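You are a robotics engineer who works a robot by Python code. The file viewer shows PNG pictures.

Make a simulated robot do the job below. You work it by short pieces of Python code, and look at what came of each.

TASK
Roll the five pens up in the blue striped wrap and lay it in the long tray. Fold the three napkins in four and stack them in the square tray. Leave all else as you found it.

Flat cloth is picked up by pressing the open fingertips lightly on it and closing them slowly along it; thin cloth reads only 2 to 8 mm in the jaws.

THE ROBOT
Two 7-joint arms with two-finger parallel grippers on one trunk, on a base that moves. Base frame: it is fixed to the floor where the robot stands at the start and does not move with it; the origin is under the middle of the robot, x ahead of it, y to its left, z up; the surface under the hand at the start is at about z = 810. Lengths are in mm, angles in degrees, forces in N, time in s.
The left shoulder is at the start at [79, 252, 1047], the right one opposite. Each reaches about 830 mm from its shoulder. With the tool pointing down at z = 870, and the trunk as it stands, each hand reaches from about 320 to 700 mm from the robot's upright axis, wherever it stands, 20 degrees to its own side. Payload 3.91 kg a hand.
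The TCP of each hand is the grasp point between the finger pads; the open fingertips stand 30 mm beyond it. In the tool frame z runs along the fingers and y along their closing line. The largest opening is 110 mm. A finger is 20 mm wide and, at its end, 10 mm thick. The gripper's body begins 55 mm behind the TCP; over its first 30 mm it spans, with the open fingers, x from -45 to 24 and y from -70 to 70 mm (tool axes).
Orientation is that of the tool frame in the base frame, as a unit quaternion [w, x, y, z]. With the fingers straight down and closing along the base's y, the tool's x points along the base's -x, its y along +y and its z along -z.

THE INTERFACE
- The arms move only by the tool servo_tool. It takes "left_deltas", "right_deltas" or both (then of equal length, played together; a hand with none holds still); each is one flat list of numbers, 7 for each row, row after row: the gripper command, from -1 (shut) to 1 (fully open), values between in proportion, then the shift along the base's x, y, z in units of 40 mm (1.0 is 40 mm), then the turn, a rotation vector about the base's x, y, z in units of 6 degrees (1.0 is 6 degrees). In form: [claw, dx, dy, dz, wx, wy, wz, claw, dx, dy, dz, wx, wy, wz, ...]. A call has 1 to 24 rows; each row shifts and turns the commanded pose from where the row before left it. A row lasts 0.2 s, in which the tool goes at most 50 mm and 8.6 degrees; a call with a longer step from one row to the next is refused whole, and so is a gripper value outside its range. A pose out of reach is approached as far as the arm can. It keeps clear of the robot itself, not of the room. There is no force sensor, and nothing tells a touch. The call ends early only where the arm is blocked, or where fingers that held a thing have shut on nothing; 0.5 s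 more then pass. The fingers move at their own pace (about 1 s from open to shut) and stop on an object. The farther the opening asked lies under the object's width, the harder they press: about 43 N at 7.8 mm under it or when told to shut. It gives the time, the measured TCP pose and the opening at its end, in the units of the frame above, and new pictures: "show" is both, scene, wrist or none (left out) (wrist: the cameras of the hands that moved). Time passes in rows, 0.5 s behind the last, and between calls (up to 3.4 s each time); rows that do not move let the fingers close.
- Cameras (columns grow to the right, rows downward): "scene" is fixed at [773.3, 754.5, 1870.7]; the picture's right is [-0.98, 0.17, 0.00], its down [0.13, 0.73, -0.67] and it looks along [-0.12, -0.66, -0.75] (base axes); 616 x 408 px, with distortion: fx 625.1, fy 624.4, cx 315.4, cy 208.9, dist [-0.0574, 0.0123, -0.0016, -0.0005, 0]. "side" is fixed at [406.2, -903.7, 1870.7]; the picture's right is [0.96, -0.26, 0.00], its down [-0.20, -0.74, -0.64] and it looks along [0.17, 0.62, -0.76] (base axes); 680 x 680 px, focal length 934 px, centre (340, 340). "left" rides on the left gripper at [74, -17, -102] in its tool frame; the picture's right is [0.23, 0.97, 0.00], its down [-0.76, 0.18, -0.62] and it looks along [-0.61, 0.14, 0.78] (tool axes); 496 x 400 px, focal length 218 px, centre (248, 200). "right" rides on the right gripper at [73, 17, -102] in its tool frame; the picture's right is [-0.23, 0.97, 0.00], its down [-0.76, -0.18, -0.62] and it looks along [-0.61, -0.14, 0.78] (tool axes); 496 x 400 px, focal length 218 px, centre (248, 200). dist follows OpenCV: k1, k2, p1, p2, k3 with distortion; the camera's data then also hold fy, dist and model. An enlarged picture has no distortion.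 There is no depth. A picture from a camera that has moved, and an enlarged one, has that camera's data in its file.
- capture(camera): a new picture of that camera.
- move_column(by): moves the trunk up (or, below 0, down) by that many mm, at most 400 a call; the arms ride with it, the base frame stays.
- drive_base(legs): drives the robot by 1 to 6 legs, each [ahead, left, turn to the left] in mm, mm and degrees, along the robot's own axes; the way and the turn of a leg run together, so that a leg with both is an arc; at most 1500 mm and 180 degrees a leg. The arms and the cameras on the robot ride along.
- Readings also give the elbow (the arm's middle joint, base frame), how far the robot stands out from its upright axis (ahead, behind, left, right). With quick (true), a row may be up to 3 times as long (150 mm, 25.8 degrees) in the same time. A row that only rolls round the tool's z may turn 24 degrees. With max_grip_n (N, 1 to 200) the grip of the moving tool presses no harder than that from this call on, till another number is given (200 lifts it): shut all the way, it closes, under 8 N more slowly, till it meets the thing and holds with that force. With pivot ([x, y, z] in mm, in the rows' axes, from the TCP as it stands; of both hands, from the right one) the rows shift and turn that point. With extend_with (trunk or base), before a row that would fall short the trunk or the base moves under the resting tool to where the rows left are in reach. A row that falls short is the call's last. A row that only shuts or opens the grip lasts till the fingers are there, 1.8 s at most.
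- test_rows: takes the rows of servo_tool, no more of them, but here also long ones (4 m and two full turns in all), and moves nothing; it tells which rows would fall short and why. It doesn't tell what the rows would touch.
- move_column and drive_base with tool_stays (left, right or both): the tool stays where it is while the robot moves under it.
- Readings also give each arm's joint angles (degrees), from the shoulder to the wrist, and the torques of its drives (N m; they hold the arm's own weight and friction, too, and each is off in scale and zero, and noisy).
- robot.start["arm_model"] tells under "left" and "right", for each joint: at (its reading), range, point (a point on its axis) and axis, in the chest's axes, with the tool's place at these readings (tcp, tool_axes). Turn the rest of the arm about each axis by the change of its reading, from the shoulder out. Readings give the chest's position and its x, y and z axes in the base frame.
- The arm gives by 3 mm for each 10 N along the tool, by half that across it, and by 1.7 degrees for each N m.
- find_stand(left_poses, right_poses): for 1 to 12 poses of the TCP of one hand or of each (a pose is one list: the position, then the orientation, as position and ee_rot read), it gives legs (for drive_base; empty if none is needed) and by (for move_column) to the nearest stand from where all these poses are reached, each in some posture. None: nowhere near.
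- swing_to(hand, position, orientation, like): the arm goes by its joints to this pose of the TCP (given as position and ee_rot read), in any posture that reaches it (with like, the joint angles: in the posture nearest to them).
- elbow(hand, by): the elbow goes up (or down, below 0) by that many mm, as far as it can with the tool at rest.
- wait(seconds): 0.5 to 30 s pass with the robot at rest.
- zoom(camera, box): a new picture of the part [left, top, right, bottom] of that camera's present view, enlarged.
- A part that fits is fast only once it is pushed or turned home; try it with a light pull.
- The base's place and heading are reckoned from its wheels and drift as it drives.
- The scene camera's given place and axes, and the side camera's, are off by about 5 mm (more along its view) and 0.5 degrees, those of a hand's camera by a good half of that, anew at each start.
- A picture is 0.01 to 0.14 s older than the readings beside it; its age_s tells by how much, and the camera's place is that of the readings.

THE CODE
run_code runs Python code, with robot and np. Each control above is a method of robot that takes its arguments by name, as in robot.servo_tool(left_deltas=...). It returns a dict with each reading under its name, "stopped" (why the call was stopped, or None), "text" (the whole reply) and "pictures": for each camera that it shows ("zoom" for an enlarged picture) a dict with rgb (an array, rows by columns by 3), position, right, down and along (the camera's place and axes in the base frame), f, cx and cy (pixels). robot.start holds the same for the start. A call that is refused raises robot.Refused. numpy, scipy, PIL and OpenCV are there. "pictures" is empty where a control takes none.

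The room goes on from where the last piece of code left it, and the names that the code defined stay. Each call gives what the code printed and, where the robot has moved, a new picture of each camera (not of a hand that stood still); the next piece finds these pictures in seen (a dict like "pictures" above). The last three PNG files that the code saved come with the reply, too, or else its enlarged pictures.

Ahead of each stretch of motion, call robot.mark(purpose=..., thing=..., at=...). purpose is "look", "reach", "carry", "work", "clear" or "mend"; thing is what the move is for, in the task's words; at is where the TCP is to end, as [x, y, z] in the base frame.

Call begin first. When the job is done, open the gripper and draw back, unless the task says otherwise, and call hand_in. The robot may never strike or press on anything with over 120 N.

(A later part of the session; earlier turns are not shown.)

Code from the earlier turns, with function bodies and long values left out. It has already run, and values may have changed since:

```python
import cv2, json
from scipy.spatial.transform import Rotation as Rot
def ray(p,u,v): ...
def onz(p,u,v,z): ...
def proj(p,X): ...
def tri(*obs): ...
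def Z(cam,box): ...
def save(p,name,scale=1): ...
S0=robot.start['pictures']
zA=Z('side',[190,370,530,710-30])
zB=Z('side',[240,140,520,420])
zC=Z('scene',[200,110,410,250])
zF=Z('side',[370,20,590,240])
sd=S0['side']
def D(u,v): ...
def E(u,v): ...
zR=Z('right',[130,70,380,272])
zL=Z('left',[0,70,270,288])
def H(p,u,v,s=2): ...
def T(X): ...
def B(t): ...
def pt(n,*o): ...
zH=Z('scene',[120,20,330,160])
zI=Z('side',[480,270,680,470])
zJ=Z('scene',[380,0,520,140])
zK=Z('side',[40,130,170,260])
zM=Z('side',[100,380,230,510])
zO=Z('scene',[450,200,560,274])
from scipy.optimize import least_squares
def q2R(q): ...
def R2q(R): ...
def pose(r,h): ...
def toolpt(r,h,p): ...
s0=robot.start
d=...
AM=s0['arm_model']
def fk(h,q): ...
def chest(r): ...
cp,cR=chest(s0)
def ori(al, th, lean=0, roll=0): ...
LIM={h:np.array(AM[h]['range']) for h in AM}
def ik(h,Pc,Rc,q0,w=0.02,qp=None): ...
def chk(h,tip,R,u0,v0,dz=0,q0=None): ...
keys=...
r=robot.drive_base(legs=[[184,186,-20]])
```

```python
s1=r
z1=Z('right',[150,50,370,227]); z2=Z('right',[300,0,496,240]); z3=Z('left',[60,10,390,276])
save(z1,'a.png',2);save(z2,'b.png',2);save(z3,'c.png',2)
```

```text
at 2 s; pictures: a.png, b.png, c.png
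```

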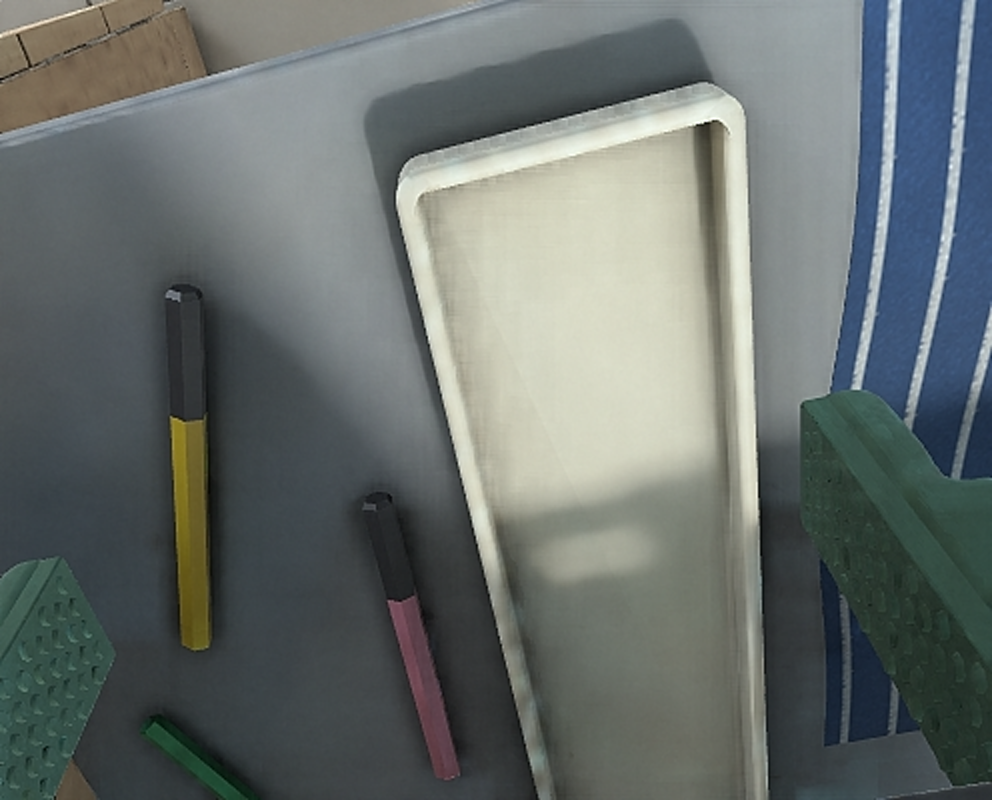

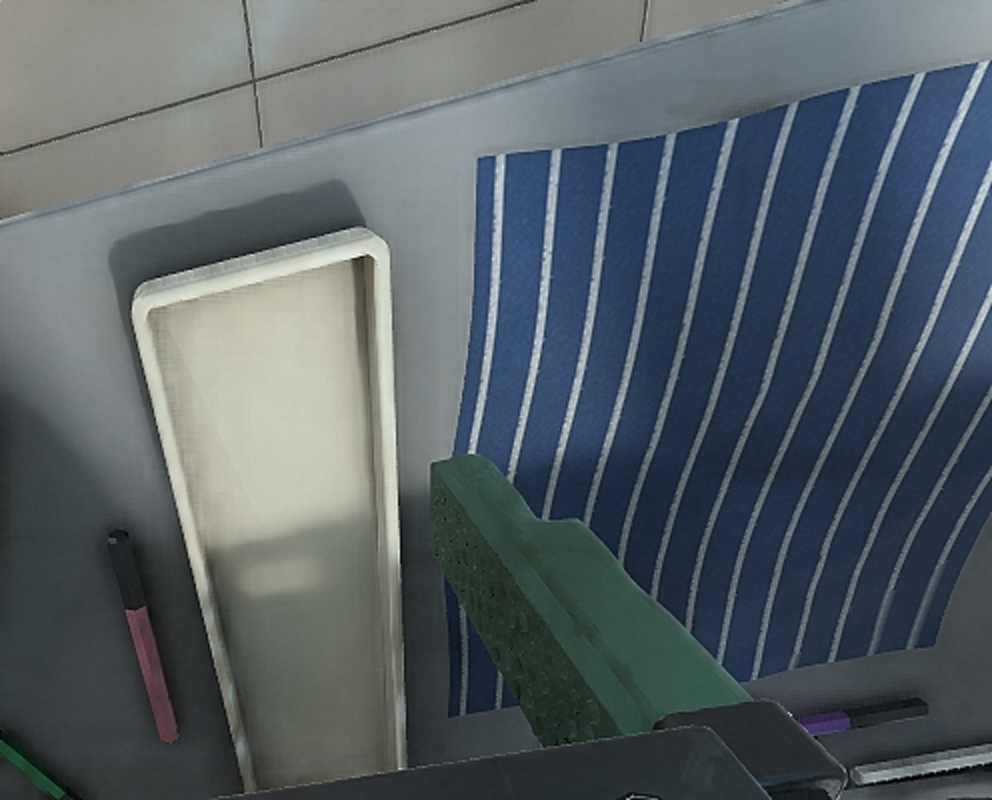

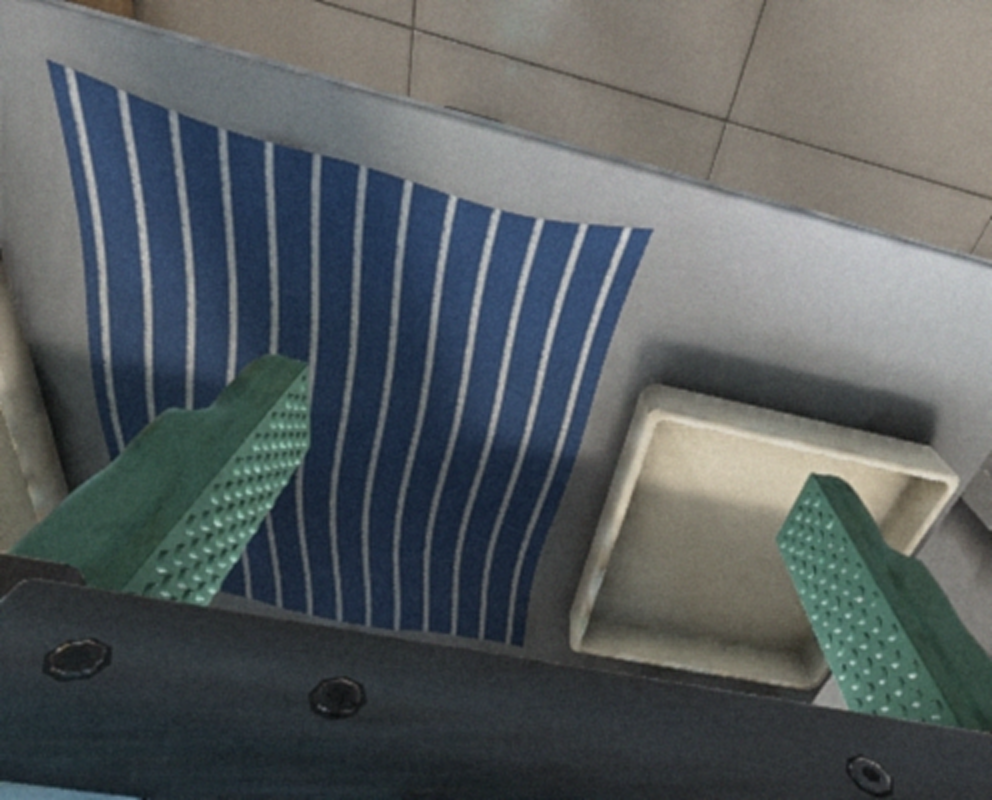

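```python
z4=Z('side',[190,100,320,230]);z5=Z('side',[160,310,290,440]); z6=Z('right',[170,170,300,275])
save(np.hstack([z4['rgb'],z5['rgb']]),'a.png'); save(z6,'b.png',2)
print(proj(z4,toolpt(s1,'left',[0,-65,30])),proj(z5,toolpt(s1,'right',[0,-65,30])))
```

```text
[[326.5 516.7]] [[302.8 549.7]]
at 2 s; pictures: a.png, b.png
```

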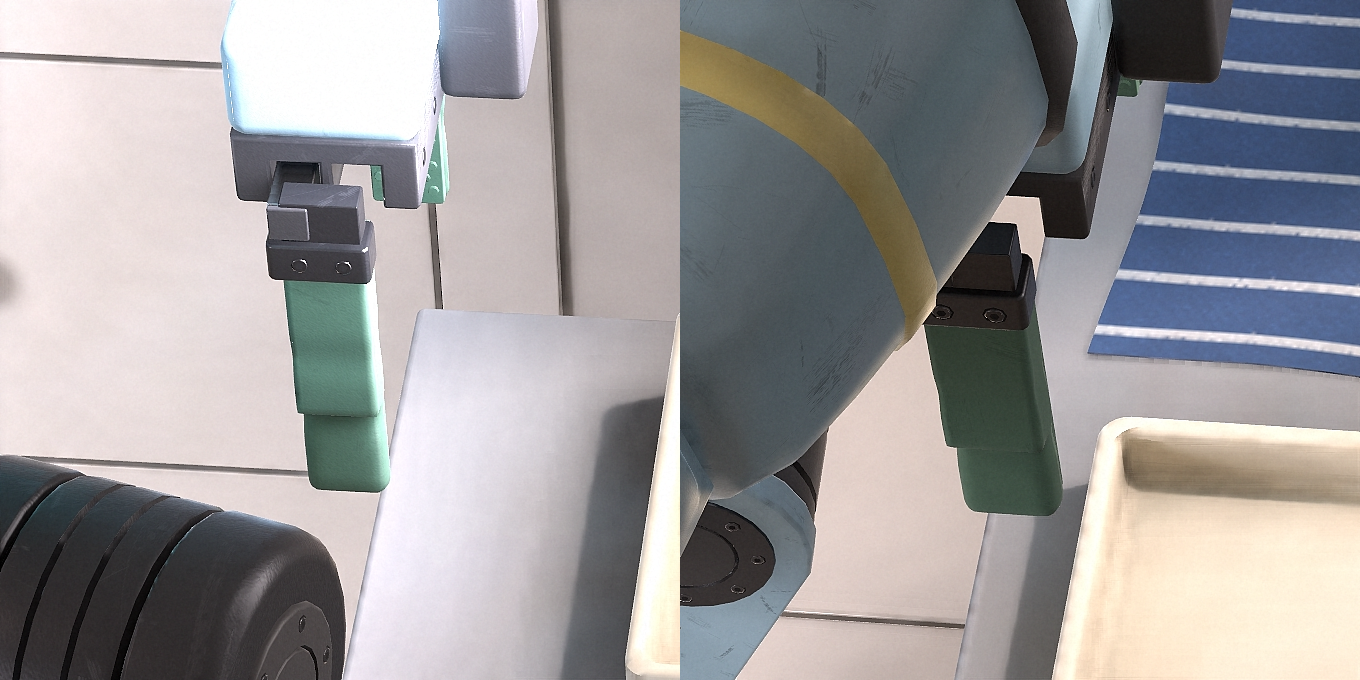

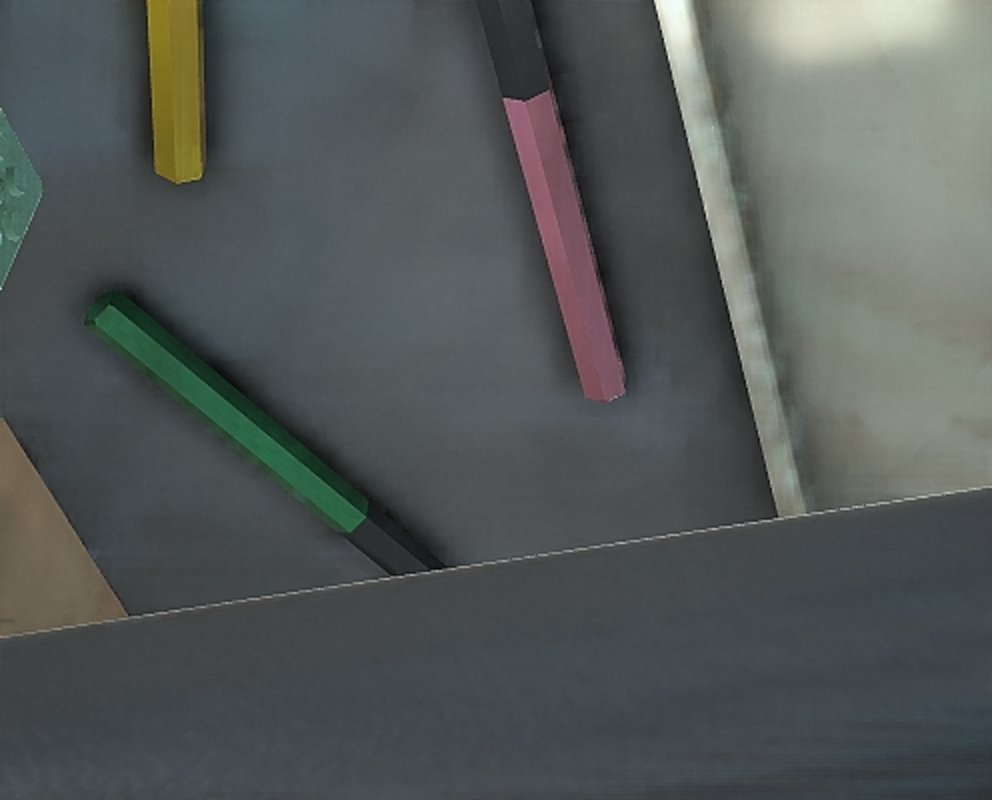

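```python
# observation: (camname, stand(0/1), picture,u,v, reading)
OB={}
def ob(name,*lst): OB.setdefault(name,[]).extend(lst)
SD=lambda t:('side',1,None)+tuple(t); SC=lambda t:('scene',1,None)+tuple(t)
R0=lambda t:('right',0,s0)+tuple(t); L0=lambda t:('left',0,s0)+tuple(t)
R1=lambda t:('right',1,s1)+tuple(t); L1=lambda t:('left',1,s1)+tuple(t)
ob('wNR',SD((zB,0,577)),SD((zA,96,75)),SC(D(920,92)),R0(H(zR,923,316)),R1(H(z2,477,158)),L1(H(z3,47,60)))
ob('wNL',SD((zB,61,266)),SC(D(870,414)),L0(H(zL,922,519)),L1(H(z3,654,229)))
ob('wFL',SD((zB,487,297)),SC(D(430,335)),R1(H(z2,934,645)),L1(H(z3,523,646)))
ob('wFR',SD((zB,475,617)),SC(D(530,32)),R1(H(z2,449,717)))
ob('yJ',SD((zA,151,355)),SC((zC,474,130)),R0(H(zR,362,416)),R1(H(z1,188,420)))
ob('yT',SD((zA,293,411)),SC((zC,372,92)),R0(H(zR,287,565)),R1(H(z1,196,644)))
ob('yC',SD((zA,95,333)),SC((zC,520,146)),R0(H(zR,402,333)),R1(H(z1,184,291)))
ob('pJ',SD((zA,296,292)),SC((zC,361,162)),R0(H(zR,460,577)),R1(H(z1,402,598)))
ob('pT',SD((zA,447,307)),SC((zC,245,146)),R1(H(z6,605,394)))
ob('pC',SD((zA,233,286)),SC((zC,410,168)),R0(H(zR,474,508)),R1(H(z1,377,499)))
ob('gJ',SD((zA,496,424)),SC((zC,226,74)),R1(H(z6,361,518)))
ob('gT',SC((zC,338,57)),R0(H(zR,217,608)),R1(H(z6,101,308)))
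ob('uC',SD((zB,562,286)),R1(H(z2,927,706)))
ob('uT',SD((zB,568,449)),SC(D(409,158)))
ob('wT',SD((zB,646,310)),SC(D(279,297)),R1(H(z2,854,777)))
ob('tNL',SD((zB,74,46)),L1((s1['pictures']['left'],425,110)))
ob('railL',SD((zF,278,50)),SC(D(181,629)));ob('railR',SD((zA,538,386)),SC(E(557,84)))
ob('redL',SD((zF,278,103)),SC(D(218,508)));ob('redR',SD((zF,278,389)),SC(D(360,123)))
ob('greyL',SD((zF,277,458)),SC(D(388,61)));ob('greyR',SD((zB,536,366)),SC(E(433,394)))
ob('greenL',SD((zB,535,439)),SC(E(456,341)));ob('greenR',SD((zA,540,301)),SC(E(546,111)))
ob('chestN',SD((sd,129.5,556)),SC(H(zJ,322,356,1.5)));ob('chestF',SD((sd,551,588)),SC(H(zH,533,193,1.5)))
ob('sill',SD((zI,310,268)),SC(H(zH,357,240,1.5)))
ob('sqNR',SD((zB,171,213)),SC(D(748,395)),L1(H(z3,650,413)));ob('sqFR',SD((zB,437,228)),SC(D(470,353)),L1(H(z3,573,650)));ob('sqFL',SD((zB,443,58)),SC(D(391,612)));ob('sqNL',SD((zB,195,46)),L1(H(z3,957,480)))
ob('lNL',SD((zA,103,101)),SC((zC,523,287)),R1(H(z1,740,106)));ob('lNR',SD((zA,83,212)),SC((zC,535,200)),R1(H(z1,402,183)))
ob('pedal',R0(H(zR,705,85)),L0(H(zL,783,103)))
# fingertips: (hand, stand, reading, tool point, cam, picture,u,v)
FT=[('left',0,s0,[0,-65,30],'side',zK,371,532),('right',0,s0,[0,-65,30],'side',zM,309,378),('right',0,s0,[0,65,30],'scene',zJ,251,372),('left',0,s0,[0,65,30],'scene',zO,270,291),
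('left',1,s1,[0,-65,30],'side',z4,346,491),('right',1,s1,[0,-65,30],'side',z5,329,514)]
for tp,uv in [([10,55,30],(801,403)),([-10,55,30],(802,527)),([10,-55,30],(57,558)),([-10,-55,30],(115,655))]: FT.append(('right',1,s1,tp,'right')+H(z1,*uv))
for tp,uv in [([10,-55,30],(308,363)),([-10,-55,30],(309,447)),([10,55,30],(812,474)),([-10,55,30],(778,540))]: FT.append(('left',1,s1,tp,'left')+H(z3,*uv))
CAMS=['scene','side','left','right'];NATF={'scene':625,'side':934,'left':218,'right':218}
def rv(x): return Rot.from_rotvec(np.radians(x)).as_matrix()
def unpack(x):
    c={n:x[6*i:6*i+6] for i,n in enumerate(CAMS)};return c,x[24:27],{'left':x[27:30],'right':x[30:33]}
def cor(p,cam,x=None,stand=1,raw=False):
    x=CAL if x is None else x
    c,dr,ho=unpack(x);q=dict(p);M=np.stack([p['right'],p['down'],p['along']],1).astype(float)
    U_,_,Vt=np.linalg.svd(M);M=U_@Vt
    pos=p['position']+M@c[cam][:3];M=M@rv(c[cam][3:])
    if cam in ho: pos=pos+ho[cam]
    if cam in('scene','side') or stand==0:
        Rd=rv([0,0,dr[2]]);o=np.array([206,144,0.]);pos=Rd@(pos-o)+o+[dr[0],dr[1],0];M=Rd@M
    q['position']=pos;q['right'],q['down'],q['along']=M.T;return q
names=list(OB);PEN=['yJ','yT','yC','pJ','pT','pC','gJ','gT','uC','uT','wT']
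def resid(x):
    P=x[33:-1].reshape(-1,3);zt=x[-1];res=[];c,dr,ho=unpack(x)
    for i,n in enumerate(names):
        for cam,st,rd,p,u,v in OB[n]:
            sig=(0.5 if n[0]=='w' and n!='wT' else 0.9)*(1 if cam in('left','right') else 1.0)
            res+=list((proj(cor(p,cam,x,st),P[i])[0]-[u,v])*NATF[cam]/p['f']/sig)
        if n in PEN: res.append((P[i][2]-zt-7.5)/1.5)
        if n in('wNR','wNL','wFL','wFR'): res.append((P[i][2]-zt-1.5)/1.0)
        if n=='tNL': res.append((P[i][2]-zt)/1.0)
    res.append((P[names.index('railL')][2]-P[names.index('railR')][2])/3)
    for h,st,rd,tp,cam,p,u,v in FT:
        X=toolpt(rd,h,tp)+ho[h]
        if st==0:
            o=np.array([206,144,0.]);X=rv([0,0,dr[2]])@(X-o)+o+[dr[0],dr[1],0]
        res+=list((proj(cor(p,cam,x,st),X)[0]-[u,v])*NATF[cam]/p['f']/(1.5 if cam in ho else 0.8))
    for n in CAMS:
        k=1 if n in('scene','side') else .55
        res+=list(c[n][:3]/(np.array([3.5,3.5,6])*k))+list(c[n][3:]/(.4*k))
    res+=list(dr/[5,5,.5])+list(ho['left']/2.2)+list(ho['right']/2.2)
    return np.array(res)
x0=np.r_[np.zeros(33),np.concatenate([tri(*[o[3:] for o in OB[n]])[0] for n in names]),812]
sol=least_squares(resid,x0,loss='soft_l1',f_scale=2,max_nfev=25);CAL=sol.x.copy()
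c,dr,ho=unpack(CAL);np.set_printoptions(precision=2);print(c,dr,ho,'table',CAL[-1],'rms',np.sqrt(np.mean(sol.fun**2)));np.set_printoptions(precision=1)
PT={n:CAL[33+3*i:36+3*i] for i,n in enumerate(names)}
d=PT['railL']-PT['railR'];print('rail angle',np.degrees(np.arctan2(d[0],d[1])))
for n in names: print(n,T(PT[n]),[tuple(((proj(cor(p,cam,CAL,st),PT[n])[0]-[u,v])*NATF[cam]/p['f']).round(1).tolist()) for cam,st,rd,p,u,v in OB[n]])
cov=np.linalg.inv(sol.jac.T@sol.jac);print('sd table',np.sqrt(cov[-1,-1]))
```

```text
Traceback (most recent call last):
  File "code13", line 23, in <module>
    ob('tNL',SD((zB,74,46)),L1((s1['pictures']['left'],425,110)))
                                ~~~~~~~~~~~~~~^^^^^^^^
KeyError: 'left'
at 2 s; pictures: none, as the robot has not moved
```

```python
ob('tNL',SD((zB,74,46)),L1((seen['left'],425,110)))
ob('railL',SD((zF,278,50)),SC(D(181,629)));ob('railR',SD((zA,538,386)),SC(E(557,84)))
ob('redL',SD((zF,278,103)),SC(D(218,508)));ob('redR',SD((zF,278,389)),SC(D(360,123)))
ob('greyL',SD((zF,277,458)),SC(D(388,61)));ob('greyR',SD((zB,536,366)),SC(E(433,394)))
ob('greenL',SD((zB,535,439)),SC(E(456,341)));ob('greenR',SD((zA,540,301)),SC(E(546,111)))
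ob('chestN',SD((sd,129.5,556)),SC(H(zJ,322,356,1.5)));ob('chestF',SD((sd,551,588)),SC(H(zH,533,193,1.5)))
ob('sill',SD((zI,310,268)),SC(H(zH,357,240,1.5)))
ob('sqNR',SD((zB,171,213)),SC(D(748,395)),L1(H(z3,650,413)));ob('sqFR',SD((zB,437,228)),SC(D(470,353)),L1(H(z3,573,650)));ob('sqFL',SD((zB,443,58)),SC(D(391,612)));ob('sqNL',SD((zB,195,46)),L1(H(z3,957,480)))
ob('lNL',SD((zA,103,101)),SC((zC,523,287)),R1(H(z1,740,106)));ob('lNR',SD((zA,83,212)),SC((zC,535,200)),R1(H(z1,402,183)))
ob('pedal',R0(H(zR,705,85)),L0(H(zL,783,103)))
FT=[('left',0,s0,[0,-65,30],'side',zK,371,532),('right',0,s0,[0,-65,30],'side',zM,309,378),('right',0,s0,[0,65,30],'scene',zJ,251,372),('left',0,s0,[0,65,30],'scene',zO,270,291),
('left',1,s1,[0,-65,30],'side',z4,346,491),('right',1,s1,[0,-65,30],'side',z5,329,514)]
for tp,uv in [([10,55,30],(801,403)),([-10,55,30],(802,527)),([10,-55,30],(57,558)),([-10,-55,30],(115,655))]: FT.append(('right',1,s1,tp,'right')+H(z1,*uv))
for tp,uv in [([10,-55,30],(308,363)),([-10,-55,30],(309,447)),([10,55,30],(812,474)),([-10,55,30],(778,540))]: FT.append(('left',1,s1,tp,'left')+H(z3,*uv))
CAMS=['scene','side','left','right'];NATF={'scene':625,'side':934,'left':218,'right':218}
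def rv(x): return Rot.from_rotvec(np.radians(x)).as_matrix()
def unpack(x):
    c={n:x[6*i:6*i+6] for i,n in enumerate(CAMS)};return c,x[24:27],{'left':x[27:30],'right':x[30:33]}
def cor(p,cam,x=None,stand=1):
    x=CAL if x is None else x
    c,dr,ho=unpack(x);q=dict(p);M=np.stack([p['right'],p['down'],p['along']],1).astype(float)
    U_,_,Vt=np.linalg.svd(M);M=U_@Vt
    pos=p['position']+M@c[cam][:3];M=M@rv(c[cam][3:])
    if cam in ho: pos=pos+ho[cam]
    if cam in('scene','side') or stand==0:
        Rd=rv([0,0,dr[2]]);o=np.array([206,144,0.]);pos=Rd@(pos-o)+o+[dr[0],dr[1],0];M=Rd@M
    q['position']=pos;q['right'],q['down'],q['along']=M.T;return q
names=list(OB);PEN=['yJ','yT','yC','pJ','pT','pC','gJ','gT','uC','uT','wT']
def resid(x):
    P=x[33:-1].reshape(-1,3);zt=x[-1];res=[];c,dr,ho=unpack(x);cache={}
    def cc(p,cam,st):
        k=(id(p),st)
        if k not in cache: cache[k]=cor(p,cam,x,st)
        return cache[k]
    for i,n in enumerate(names):
        for cam,st,rd,p,u,v in OB[n]:
            sig=(0.5 if n[0]=='w' and n!='wT' else 0.9)
            res+=list((proj(cc(p,cam,st),P[i])[0]-[u,v])*NATF[cam]/p['f']/sig)
        if n in PEN: res.append((P[i][2]-zt-7.5)/1.5)
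        if n in('wNR','wNL','wFL','wFR'): res.append((P[i][2]-zt-1.5)/1.0)
        if n=='tNL': res.append((P[i][2]-zt)/1.0)
    res.append((P[names.index('railL')][2]-P[names.index('railR')][2])/3)
    for h,st,rd,tp,cam,p,u,v in FT:
        X=toolpt(rd,h,tp)+ho[h]
        if st==0:
            o=np.array([206,144,0.]);X=rv([0,0,dr[2]])@(X-o)+o+[dr[0],dr[1],0]
        res+=list((proj(cc(p,cam,st),X)[0]-[u,v])*NATF[cam]/p['f']/(1.5 if cam in ho else 0.8))
    for n in CAMS:
        k=1 if n in('scene','side') else .55
        res+=list(c[n][:3]/(np.array([3.5,3.5,6])*k))+list(c[n][3:]/(.4*k))
    res+=list(dr/[5,5,.5])+list(ho['left']/2.2)+list(ho['right']/2.2)
    return np.array(res)
x0=np.r_[np.zeros(33),np.concatenate([tri(*[o[3:] for o in OB[n]])[0] for n in names]),812]
sol=least_squares(resid,x0,loss='soft_l1',f_scale=2,max_nfev=25);CAL=sol.x.copy()
c,dr,ho=unpack(CAL);np.set_printoptions(precision=2);print(c,dr,ho,'table',CAL[-1],'rms',np.sqrt(np.mean(sol.fun**2)));np.set_printoptions(precision=1)
PT={n:CAL[33+3*i:36+3*i] for i,n in enumerate(names)}
d=PT['railL']-PT['railR'];print('rail angle',np.degrees(np.arctan2(d[0],d[1])))
for n in names: print(n,T(PT[n]),[tuple(((proj(cor(p,cam,CAL,st),PT[n])[0]-[u,v])*NATF[cam]/p['f']).round(1).tolist()) for cam,st,rd,p,u,v in OB[n]])
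cov=np.linalg.inv(sol.jac.T@sol.jac);print('sd table',np.sqrt(cov[-1,-1]))
```

```text
{'scene': array([ 1.45,  1.22,  2.46, -0.54,  0.11,  0.08]), 'side': array([-0.94,  0.91,  0.01, -0.26, -0.18,  0.28]), 'left': array([ 0.27,  0.55,  5.15,  0.08,  0.03, -0.28]), 'right': array([ 2.05, -2.31,  1.39, -0.03,  0.23,  0.12])} [ 0.62  0.19 -0.33] {'left': array([ 1.03, -0.73, -0.31]), 'right': array([-0.05,  0.66,  1.13])} table 806.2536888910555 rms 0.5200443896856194
rail angle 20.48475888884006
wNR [473.7  89.7 807.7] [(-1.6, 0.1), (0.4, 0.2), (-0.2, 0.3), (-0.0, -0.1), (0.5, 0.4), (-0.2, -0.0)]
wNL [478.9 350.9 807.8] [(-0.2, 0.0), (-0.0, 0.1), (0.4, 0.1), (-0.3, 0.1)]
wFL [761.4 341.  808.4] [(0.2, 0.0), (0.0, 0.1), (-0.1, -0.2), (0.1, -0.0)]
wFR [756.   80.  807.8] [(0.2, 0.2), (0.5, 0.1), (0.3, 0.2)]
yJ [ 542.6 -134.7  814.2] [(0.8, -0.2), (0.1, -0.1), (-0.2, -0.4), (-0.1, -0.6)]
yT [ 634.1 -167.8  813.8] [(-0.4, 0.3), (-0.2, -0.4), (-0.0, 0.1), (0.7, 0.1)]
yC [ 503.3 -120.4  813.2] [(-0.1, -0.6), (-0.2, 0.6), (-0.4, 0.2), (-0.5, 0.1)]
pJ [630.3 -82.3 814.2] [(0.3, -0.1), (-0.4, -0.3), (-0.0, -0.5), (-0.0, -0.4)]
pT [728.1 -86.4 813.6] [(-0.2, 0.1), (-0.4, -0.6), (0.3, -0.2)]
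pC [588.4 -80.5 813.7] [(-0.1, -0.0), (0.2, 0.4), (-0.1, 0.1), (-0.0, 0.3)]
gJ [ 760.5 -167.   813.6] [(-0.1, -0.1), (-0.2, 0.4), (-0.4, 0.3)]
gT [ 668.8 -204.6  813.8] [(0.1, 0.3), (-0.3, 0.3), (0.1, -0.1)]
uC [809.  351.  812.8] [(-0.5, -0.4), (-0.2, 0.8)]
uT [811.2 208.9 813.4] [(0.0, -0.2), (0.0, -0.2)]
wT [863.8 330.8 813.1] [(0.1, 0.4), (0.1, -0.5), (0.8, 0.0)]
tNL [460.7 578.7 806.4] [(0.5, 0.1), (0.1, -0.4)]
railL [ 773.4  639.6 1025.3] [(-0.4, 0.0), (-0.4, -0.1)]
railR [ 766.3 -254.5 1025.8] [(0.0, 0.0), (0.1, 0.1)]
redL [ 773.6  582.2 1031.2] [(0.3, -0.1), (0.3, 0.1)]
redR [ 771.9  349.7 1033.6] [(0.6, -0.1), (0.7, 0.1)]
greyL [ 770.6  302.8 1032. ] [(0.1, -0.0), (0.1, 0.0)]
greyR [ 770.1   70.6 1033.6] [(0.2, -0.0), (0.3, 0.1)]
greenL [ 769.    22.3 1033. ] [(-0.0, 0.0), (-0.1, -0.0)]
greenR [ 766.4 -210.7 1034.7] [(-0.4, 0.1), (-0.9, -0.1)]
chestN [ 421.4 -267.5  952.8] [(0.8, 0.1), (3.4, -0.2)]
chestF [ 869.5 -269.4  947.2] [(-0.4, 0.1), (-0.9, -0.2)]
sill [ 886.1  -46.7 1074.5] [(0.1, -0.0), (0.2, 0.0)]
sqNR [552.4 369.4 842.8] [(0.4, 0.2), (0.1, -0.5), (0.5, -0.2)]
sqFR [725.5 369.1 841.4] [(-0.3, -0.0), (-0.3, 0.1), (-0.2, 0.1)]
sqFL [726.7 539.1 842.8] [(-0.1, 0.0), (-0.1, -0.0)]
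sqNL [552.8 539.7 843.8] [(0.1, -0.2), (-0.1, -0.2)]
lNL [487.1  48.9 833.7] [(0.7, -0.4), (-1.0, -0.4), (-0.4, -1.0)]
lNR [485.6 -43.  833.1] [(-0.3, -0.0), (-0.4, 0.1), (-0.0, 0.1)]
pedal [537.7 186.1  43.5] [(0.1, 0.2), (0.1, -0.2)]
sd table 2.091483014459767
at 2 s; pictures: none, as the robot has not moved
```

```python
A=np.radians(20.45);Ru=np.array([[np.cos(A),-np.sin(A),0],[np.sin(A),np.cos(A),0],[0,0,1]])
ZT=806.3
from scipy.spatial.transform import Slerp
last=s1; GR={'left':110.,'right':110.}
def tipof(h,r=None):
    P,R=pose(last if r is None else r,h);return T(P+30*R[:,2])-[0,0,ZT],Ru@R
def W(tip,R=None,g=None,v=150,w=36,n=None):
    # waypoint: fingertip centre (u,v,height over table), orientation (table frame), opening mm, speed mm/s, deg/s, least rows
    return dict(p=None if tip is None else np.array(tip,float),R=R,g=g,v=v,w=w,n=n)
def plan(left=None,right=None,start=None):
    hs={h:w for h,w in(('left',left),('right',right)) if w}
    N=len(next(iter(hs.values())));K={}
    for h,ws in hs.items():
        p,R=tipof(h) if start is None else start[h];g=GR[h];k=[(p,R,g)]
        for w in ws:
            p=p if w['p'] is None else w['p'];R=R if w['R'] is None else w['R'];g=g if w['g'] is None else w['g'];k.append((p,R,g))
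        K[h]=k
    dur=[]
    for i in range(N):
        t=0.02
        for h,ws in hs.items():
            a,b=K[h][i],K[h][i+1];w=ws[i]
            dd=max(np.linalg.norm(b[0]-a[0]),np.linalg.norm(b[0]-30*b[1][:,2]-a[0]+30*a[1][:,2]))
            t=max(t,dd/w['v']/.2,np.degrees(Rot.from_matrix(b[1]@a[1].T).magnitude())/w['w']/.2,w['n'] or 0)
        dur.append(t)
    tt=np.r_[0,np.cumsum(dur)];n=int(np.ceil(tt[-1]-1e-6));ts=np.linspace(0,tt[-1],n+1)
    out={};tr={}
    for h in hs:
        k=K[h];sl=Slerp(tt,Rot.from_matrix([x[1] for x in k]));Rs=sl(np.clip(ts,0,tt[-1])).as_matrix()
        Ps=np.stack([np.interp(ts,tt,[x[0][j] for x in k]) for j in range(3)],1);gs=np.interp(ts,tt,[x[2] for x in k])
        tcp=[B(P-30*R[:,2]) for P,R in zip(Ps,Rs)];rows=[]
        for i in range(n):
            rows.append([float(np.clip(gs[i+1]/55-1,-1,1))]+list((tcp[i+1]-tcp[i])/40)+list(np.degrees(B(Rot.from_matrix(Rs[i+1]@Rs[i].T).as_rotvec()))/6))
        out[h]=np.array(rows);tr[h]=k[-1]
    return out,tr
def flat(a): return [float(x) for x in np.ravel(a)]
def test(left=None,right=None):
    o,tr=plan(left,right);n=len(next(iter(o.values())))
    if n>24: o,tr=plan(*[[dict(w,v=w['v']*n/22,w=w['w']*n/22,n=None) for w in ws] if ws else None for ws in(left,right)])
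    print(n,'rows',robot.test_rows(**{h+'_deltas':flat(a[:24]) for h,a in o.items()})['text'])
def desc(R):
    z=R[:,2];return 'z',z.round(2).tolist(),'y',R[:,1].round(2).tolist()
def rep(hs=('left','right')):
    for h in hs:
        p,R=tipof(h);print(h,'tip',p,*desc(R),'open',last[h+'_opening'],'q',last[h+'_joint angles'],'elbow',T(last[h+'_elbow']).round(),'tau',last[h+'_joint torques'])
def go(purpose,thing,left=None,right=None,grip=None,quiet=False):
    global last
    o,tr=plan(left,right);h0='right' if right else 'left'
    robot.mark(purpose=purpose,thing=thing,at=flat(B(tr[h0][0]-30*tr[h0][1][:,2]+[0,0,ZT]).round(1)))
    n=len(o[h0]);nc=int(np.ceil(n/24));cut=np.linspace(0,n,nc+1).round().astype(int)
    for a,b in zip(cut[:-1],cut[1:]):
        kw={h+'_deltas':flat(x[a:b]) for h,x in o.items()}
        if grip: kw['max_grip_n']=grip
        last=robot.servo_tool(**kw)
        for h in o: GR[h]=(o[h][b-1][0]+1)*55
        if last['stopped']: print('STOPPED',last['stopped']);break
    if not quiet: print('t',last['time_s'],n,'rows');rep(o.keys())
    return not last['stopped']
def C(cam,p=None): return cor(seen[cam] if p is None else p,cam)
def ZC(cam,box): return cor(Z(cam,box),cam)
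def tp(p,u,v,h=0): return T(onz(p,u,v,ZT+h))-[0,0,ZT]
def pj(p,t): return proj(p,np.atleast_2d(np.array(t,float)+[0,0,ZT])@Ru)
def look(cam,c,half,h=0):
    q=pj(cor(robot.capture(camera=cam)['pictures'][cam],cam),[[c[0]+a*half,c[1]+b*half,h] for a in(-1,1) for b in(-1,1)])
    Wd,Hh={'side':(680,680),'scene':(616,408)}.get(cam,(496,400))
    return ZC(cam,[max(0,q[:,0].min()),max(0,q[:,1].min()),min(Wd,q[:,0].max()),min(Hh,q[:,1].max())])
def top(p,u0,u1,v0,v1,h=0,s=3,grid=20):
    # top view as the robot sees it: u up, v to the left
    us=u1-np.arange(int((u1-u0)*s))/s;vs=v1-np.arange(int((v1-v0)*s))/s
    UU,VV=np.meshgrid(us,vs,indexing='ij');X=np.stack([UU.ravel(),VV.ravel(),np.full(UU.size,h)],1);q=pj(p,X).astype(np.float32)
    q[((X+[0,0,ZT])@Ru-p['position'])@p['along']<5]=-10
    im=cv2.remap(p['rgb'],q[:,0].reshape(UU.shape),q[:,1].reshape(UU.shape),cv2.INTER_CUBIC);ov=im.copy()
    for u in range(int(np.ceil(u0/grid))*grid,int(u1)+1,grid):
        y=int(round((u1-u)*s));cv2.line(ov,(0,y),(im.shape[1],y),(255,255,0),1)
    for v in range(int(np.ceil(v0/grid))*grid,int(v1)+1,grid):
        x=int(round((v1-v)*s));cv2.line(ov,(x,0),(x,im.shape[0]),(255,255,0),1)
    im=cv2.addWeighted(im,.75,ov,.25,0)
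    for u in range(int(np.ceil(u0/grid))*grid,int(u1)+1,grid): cv2.putText(im,str(u),(1,int((u1-u)*s)+4),0,.38,(255,255,0),1)
    for v in range(int(np.ceil(v0/grid))*grid,int(v1)+1,grid): cv2.putText(im,str(v),(int((v1-v)*s)-12,10),0,.38,(255,255,0),1)
    return im
PU={n:T(PT[n])-[0,0,ZT] for n in PT}
print({n:PU[n].round().tolist() for n in PU})
rep()
save(top(cor(S0['side'],'side'),440,900,-280,600,h=2,s=1.6,grid=40),'a.png')
test(right=[W([600,-130,130],ori(10,12,-3),80),W([707,-181,45],ori(22,20,-6),45)])
```

```text
{'wNR': [473.0, 93.0, 1.0], 'wNL': [476.0, 354.0, 2.0], 'wFL': [759.0, 347.0, 2.0], 'wFR': [755.0, 86.0, 2.0], 'yJ': [544.0, -131.0, 8.0], 'yT': [635.0, -163.0, 7.0], 'yC': [504.0, -117.0, 7.0], 'pJ': [631.0, -78.0, 8.0], 'pT': [729.0, -81.0, 7.0], 'pC': [589.0, -76.0, 7.0], 'gJ': [762.0, -161.0, 7.0], 'gT': [670.0, -200.0, 7.0], 'uC': [806.0, 357.0, 7.0], 'uT': [810.0, 215.0, 7.0], 'wT': [861.0, 337.0, 7.0], 'tNL': [456.0, 582.0, 0.0], 'railL': [769.0, 645.0, 219.0], 'railR': [768.0, -249.0, 220.0], 'redL': [769.0, 588.0, 225.0], 'redR': [769.0, 355.0, 227.0], 'greyL': [768.0, 308.0, 226.0], 'greyR': [770.0, 76.0, 227.0], 'greenL': [769.0, 28.0, 227.0], 'greenR': [768.0, -205.0, 228.0], 'chestN': [423.0, -264.0, 146.0], 'chestF': [871.0, -263.0, 141.0], 'sill': [886.0, -40.0, 268.0], 'sqNR': [550.0, 373.0, 36.0], 'sqFR': [723.0, 374.0, 35.0], 'sqFL': [723.0, 544.0, 36.0], 'sqNL': [549.0, 544.0, 38.0], 'lNL': [487.0, 52.0, 27.0], 'lNR': [486.0, -39.0, 27.0], 'pedal': [536.0, 190.0, -763.0]}
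left tip [490.8 315.8 212.4] z [-0.0, 0.0, -1.0] y [0.0, 1.0, 0.0] open 109.9 q [145.5, 32.9, -75.7, 122.8, 120.7, -101.0, 95.2] elbow [ 494.  616. 1166.] tau [13.05, -1.14, 6.2, -3.67, -0.13, 0.08, 0.03]
right tip [502.5 -34.8 195.6] z [-0.01, -0.0, -1.0] y [-0.0, 1.0, -0.0] open 109.9 q [152.4, 58.6, -86.9, 128.9, -59.7, 101.8, -106.1] elbow [ 397. -313. 1146.] tau [9.91, -3.29, 6.73, -3.13, 0.03, -0.08, 0.03]
10 rows every row is in reach
at 2 s; pictures: scene, side, a.png
```

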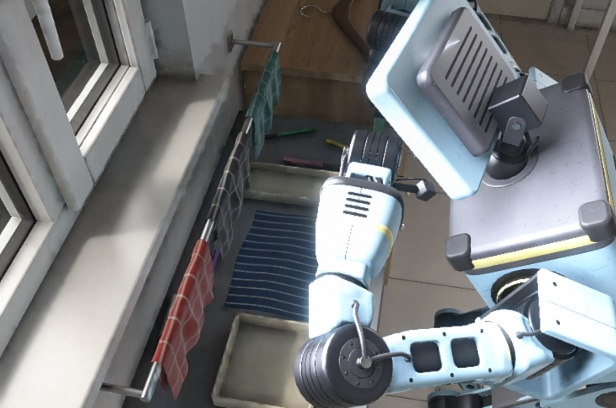

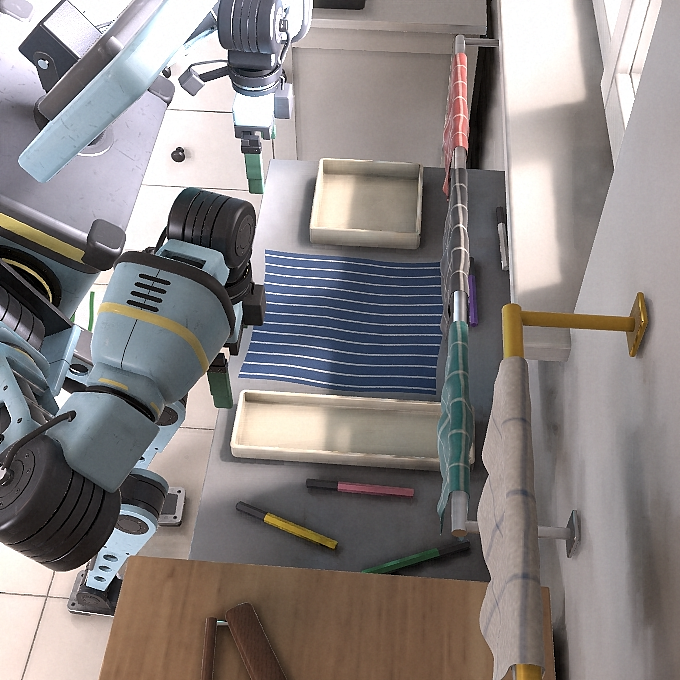

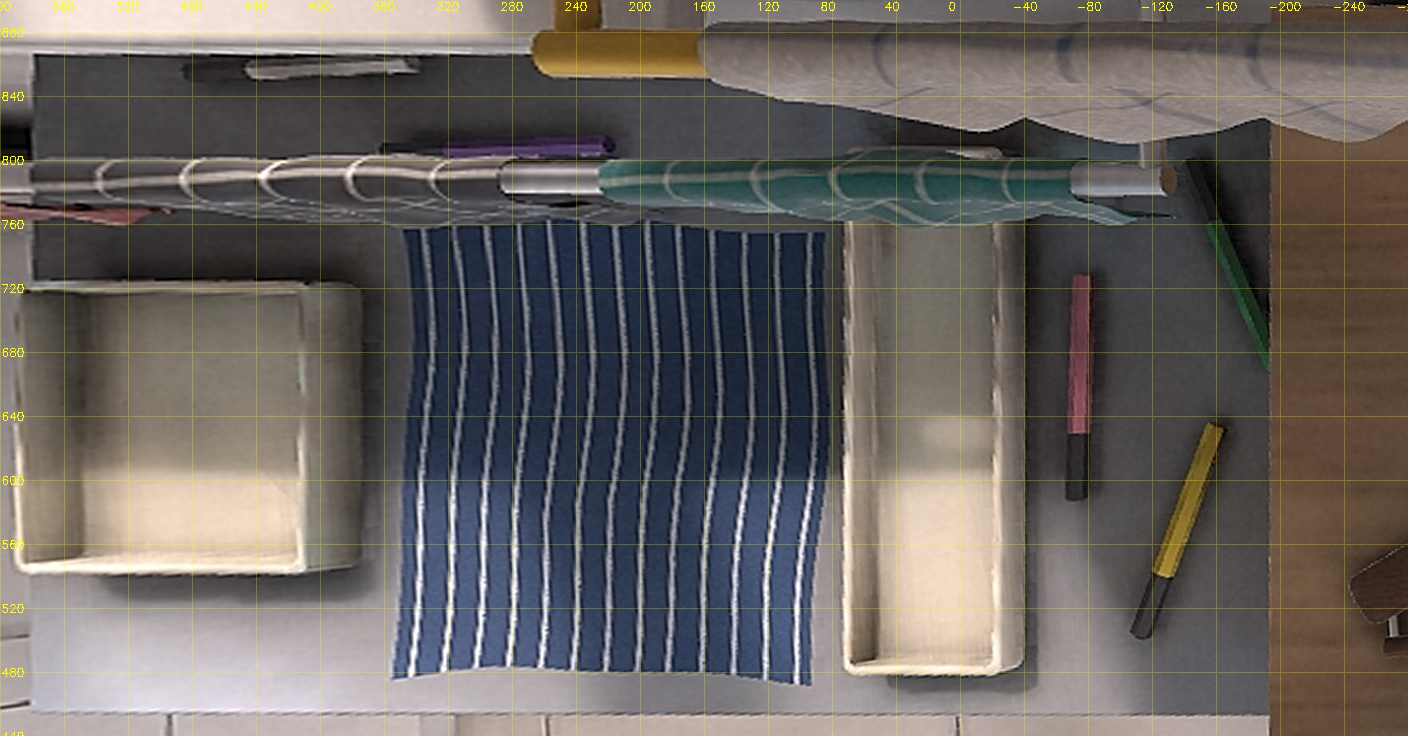

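```python
Rg=ori(23,20,-6);pg=np.array([725,-176.5,5.5])
go('reach','green pen',right=[W([620,-125,125],ori(12,13,-3),75,v=190),W(pg-42*Rg[:,2],Rg,42,v=150)])
```

```text
t 4.6 9 rows
right tip [ 710.9 -177.7   44.5] z [0.35, 0.04, -0.93] y [-0.39, 0.91, -0.11] open 42.0 q [129.0, 69.5, -95.5, 106.0, -98.6, 71.4, -166.2] elbow [ 368. -345. 1058.] tau [12.55, -0.98, 9.33, -0.1, -0.21, -0.31, 0.06]
at 5 s; pictures: scene, right, side
```

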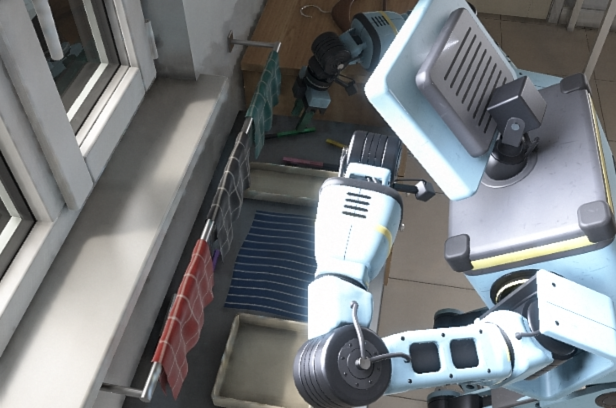

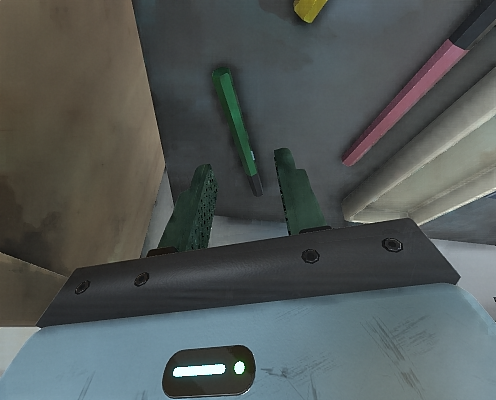

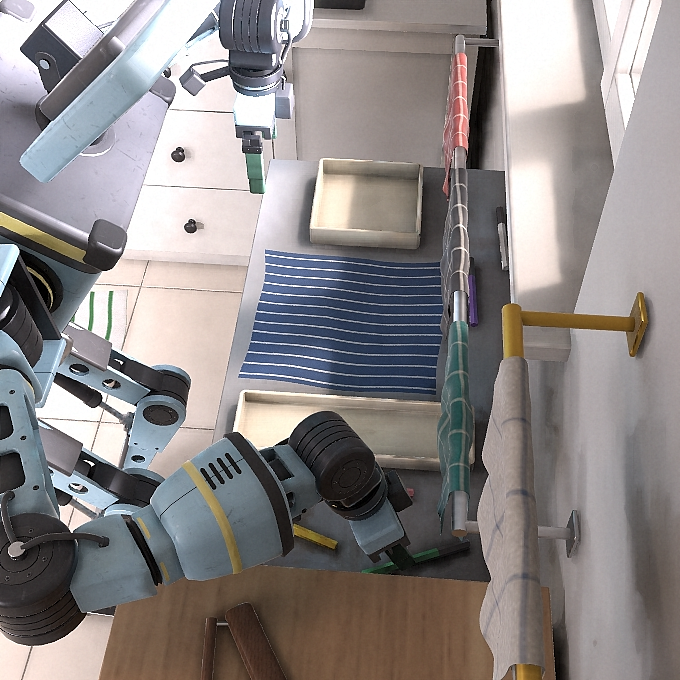

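```python
s2=last;z7=Z('right',[180,0,440,210]);p=cor(z7,'right')
im=cv2.resize(z7['rgb'],None,fx=2,fy=2,interpolation=cv2.INTER_CUBIC)
im=np.clip((im/255.)**0.7*255,0,255).astype(np.uint8)
for n in ['gT','gJ','pT','yT']:
    q=proj(p,PT[n])[0]*2+.5;print(n,q);cv2.circle(im,tuple(q.round().astype(int).tolist()),3,(255,0,0),1)
save(im,'a.png')
```

```text
gT [158.8 281.6]
gJ [275.8 660.5]
pT [632.  623.7]
yT [465.   72.9]
at 5 s; pictures: a.png
```

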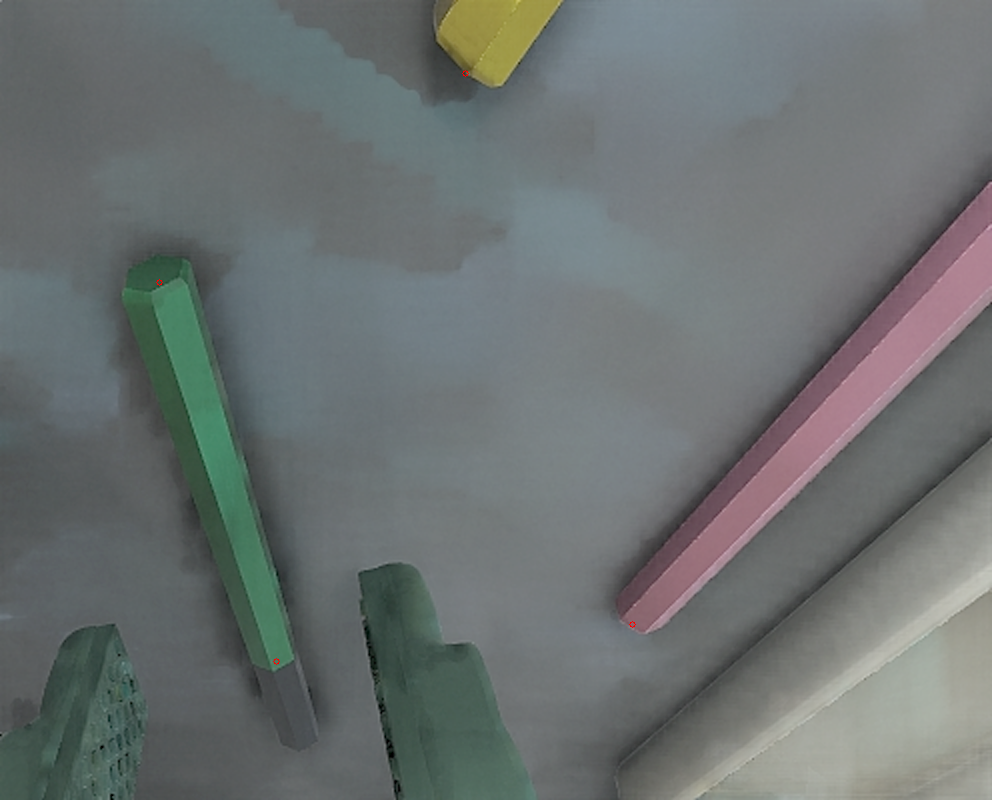

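```python
pg=np.array([725,-176.5,5.2])
go('reach','green pen',right=[W(pg-10*Rg[:,2],Rg,30,v=90),W(pg,Rg,28,v=45),W(None,None,0,n=1),W(None,None,0,n=2)],grip=18)
```

```text
t 6.9 6 rows
right tip [ 724.5 -176.6    5.7] z [0.35, 0.04, -0.94] y [-0.39, 0.92, -0.1] open 11.6 q [126.4, 67.0, -99.1, 102.6, -100.8, 66.0, -165.5] elbow [ 382. -339. 1051.] tau [12.75, -0.65, 9.24, -0.12, -0.11, -0.29, -0.01]
at 7 s; pictures: scene, right, side
```

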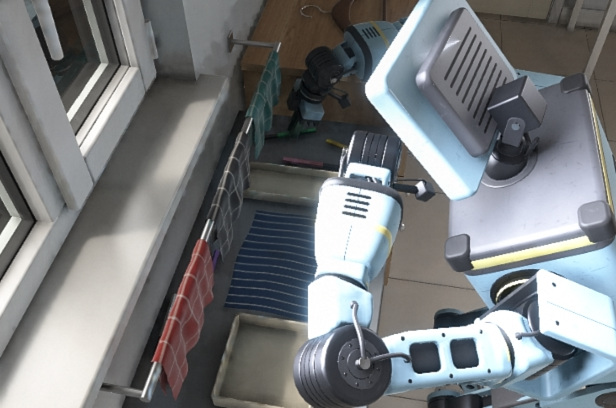

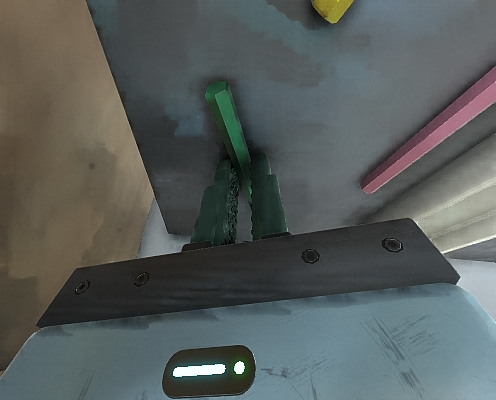

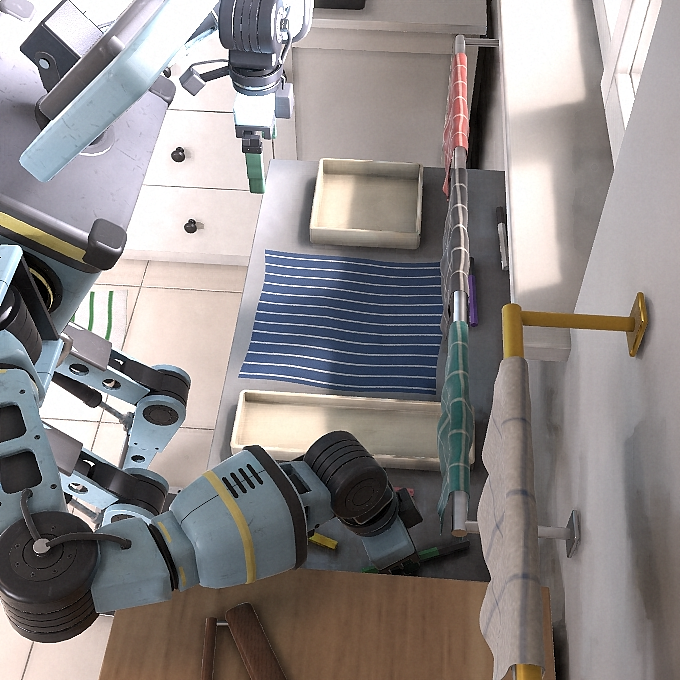

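```python
Rp=ori(0,20,-6);pp=np.array([619,188,7.3])
go('carry','green pen',right=[W(pg+[-14,4,36],Rg,v=110),W([675,-120,62],ori(15,20,-6),v=190),W([625,120,58],Rp,v=220),W(pp+[0,-8,26],Rp,v=160),W(pp+[0,0,6],Rp,v=90),W(pp,Rp,v=35)])
```

```text
t 10.1 14 rows
right tip [619.5 188.5   7.5] z [0.35, -0.1, -0.93] y [-0.0, 0.99, -0.1] open 11.6 q [126.6, 14.0, -98.3, 111.8, -109.0, 90.4, -82.1] elbow [ 554.  -95. 1063.] tau [14.01, 0.49, 7.85, 0.01, -0.22, -0.04, 0.06]
at 10 s; pictures: scene, right, side
```

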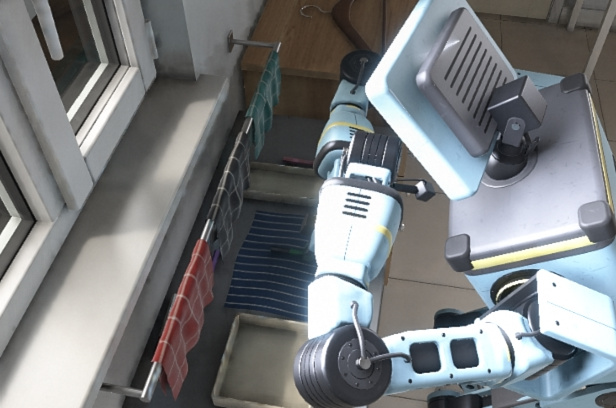

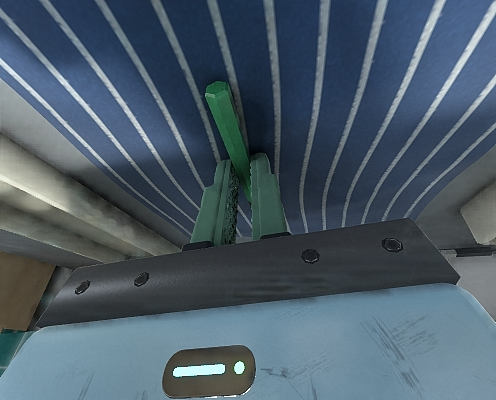

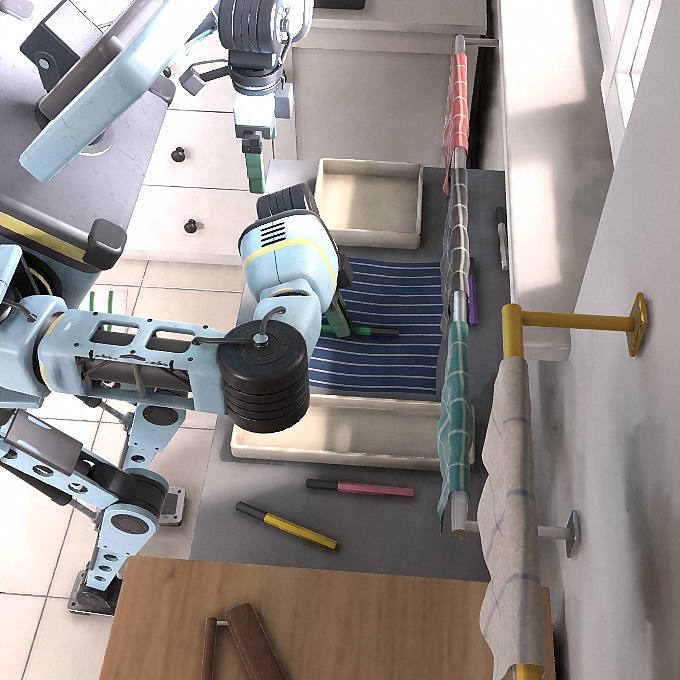

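```python
go('clear','green pen',right=[W(None,None,26,n=2),W(pp-28*Rp[:,2],Rp,28,v=100)],quiet=True)
Rk=ori(-2,0);pk=np.array([599,-76.4,2.5])
go('reach','pink pen',right=[W([606,140,58],ori(0,16,-4),v=190),W([600,-45,56],ori(-2,2),v=220),W(pk+[0,0,36],Rk,27,v=130)])
z8=ZC('right',[150,0,370,230]);im=cv2.resize(z8['rgb'],None,fx=2,fy=2,interpolation=cv2.INTER_CUBIC)
for n in ['pC','pJ','pT']:
    q=proj(z8,PT[n])[0]*2+.5;print(n,q);cv2.circle(im,tuple(q.round().astype(int).tolist()),3,(255,0,0),1)
save(im,'a.png');save(top(look('side',[620,200],130),500,740,80,320,h=8,s=3),'b.png')
```

```text
t 13.7 8 rows
right tip [598.6 -76.9  39. ] z [0.0, -0.0, -1.0] y [0.03, 1.0, -0.0] open 26.4 q [127.0, 61.2, -91.1, 119.3, -87.5, 91.1, -119.9] elbow [ 410. -321. 1058.] tau [12.28, -1.1, 8.27, -0.05, -0.04, 0.02, 0.08]
pC [433.4 480.1]
pJ [473.2 633.7]
pT [535.  868.4]
at 14 s; pictures: scene, right, side, a.png, b.png
```

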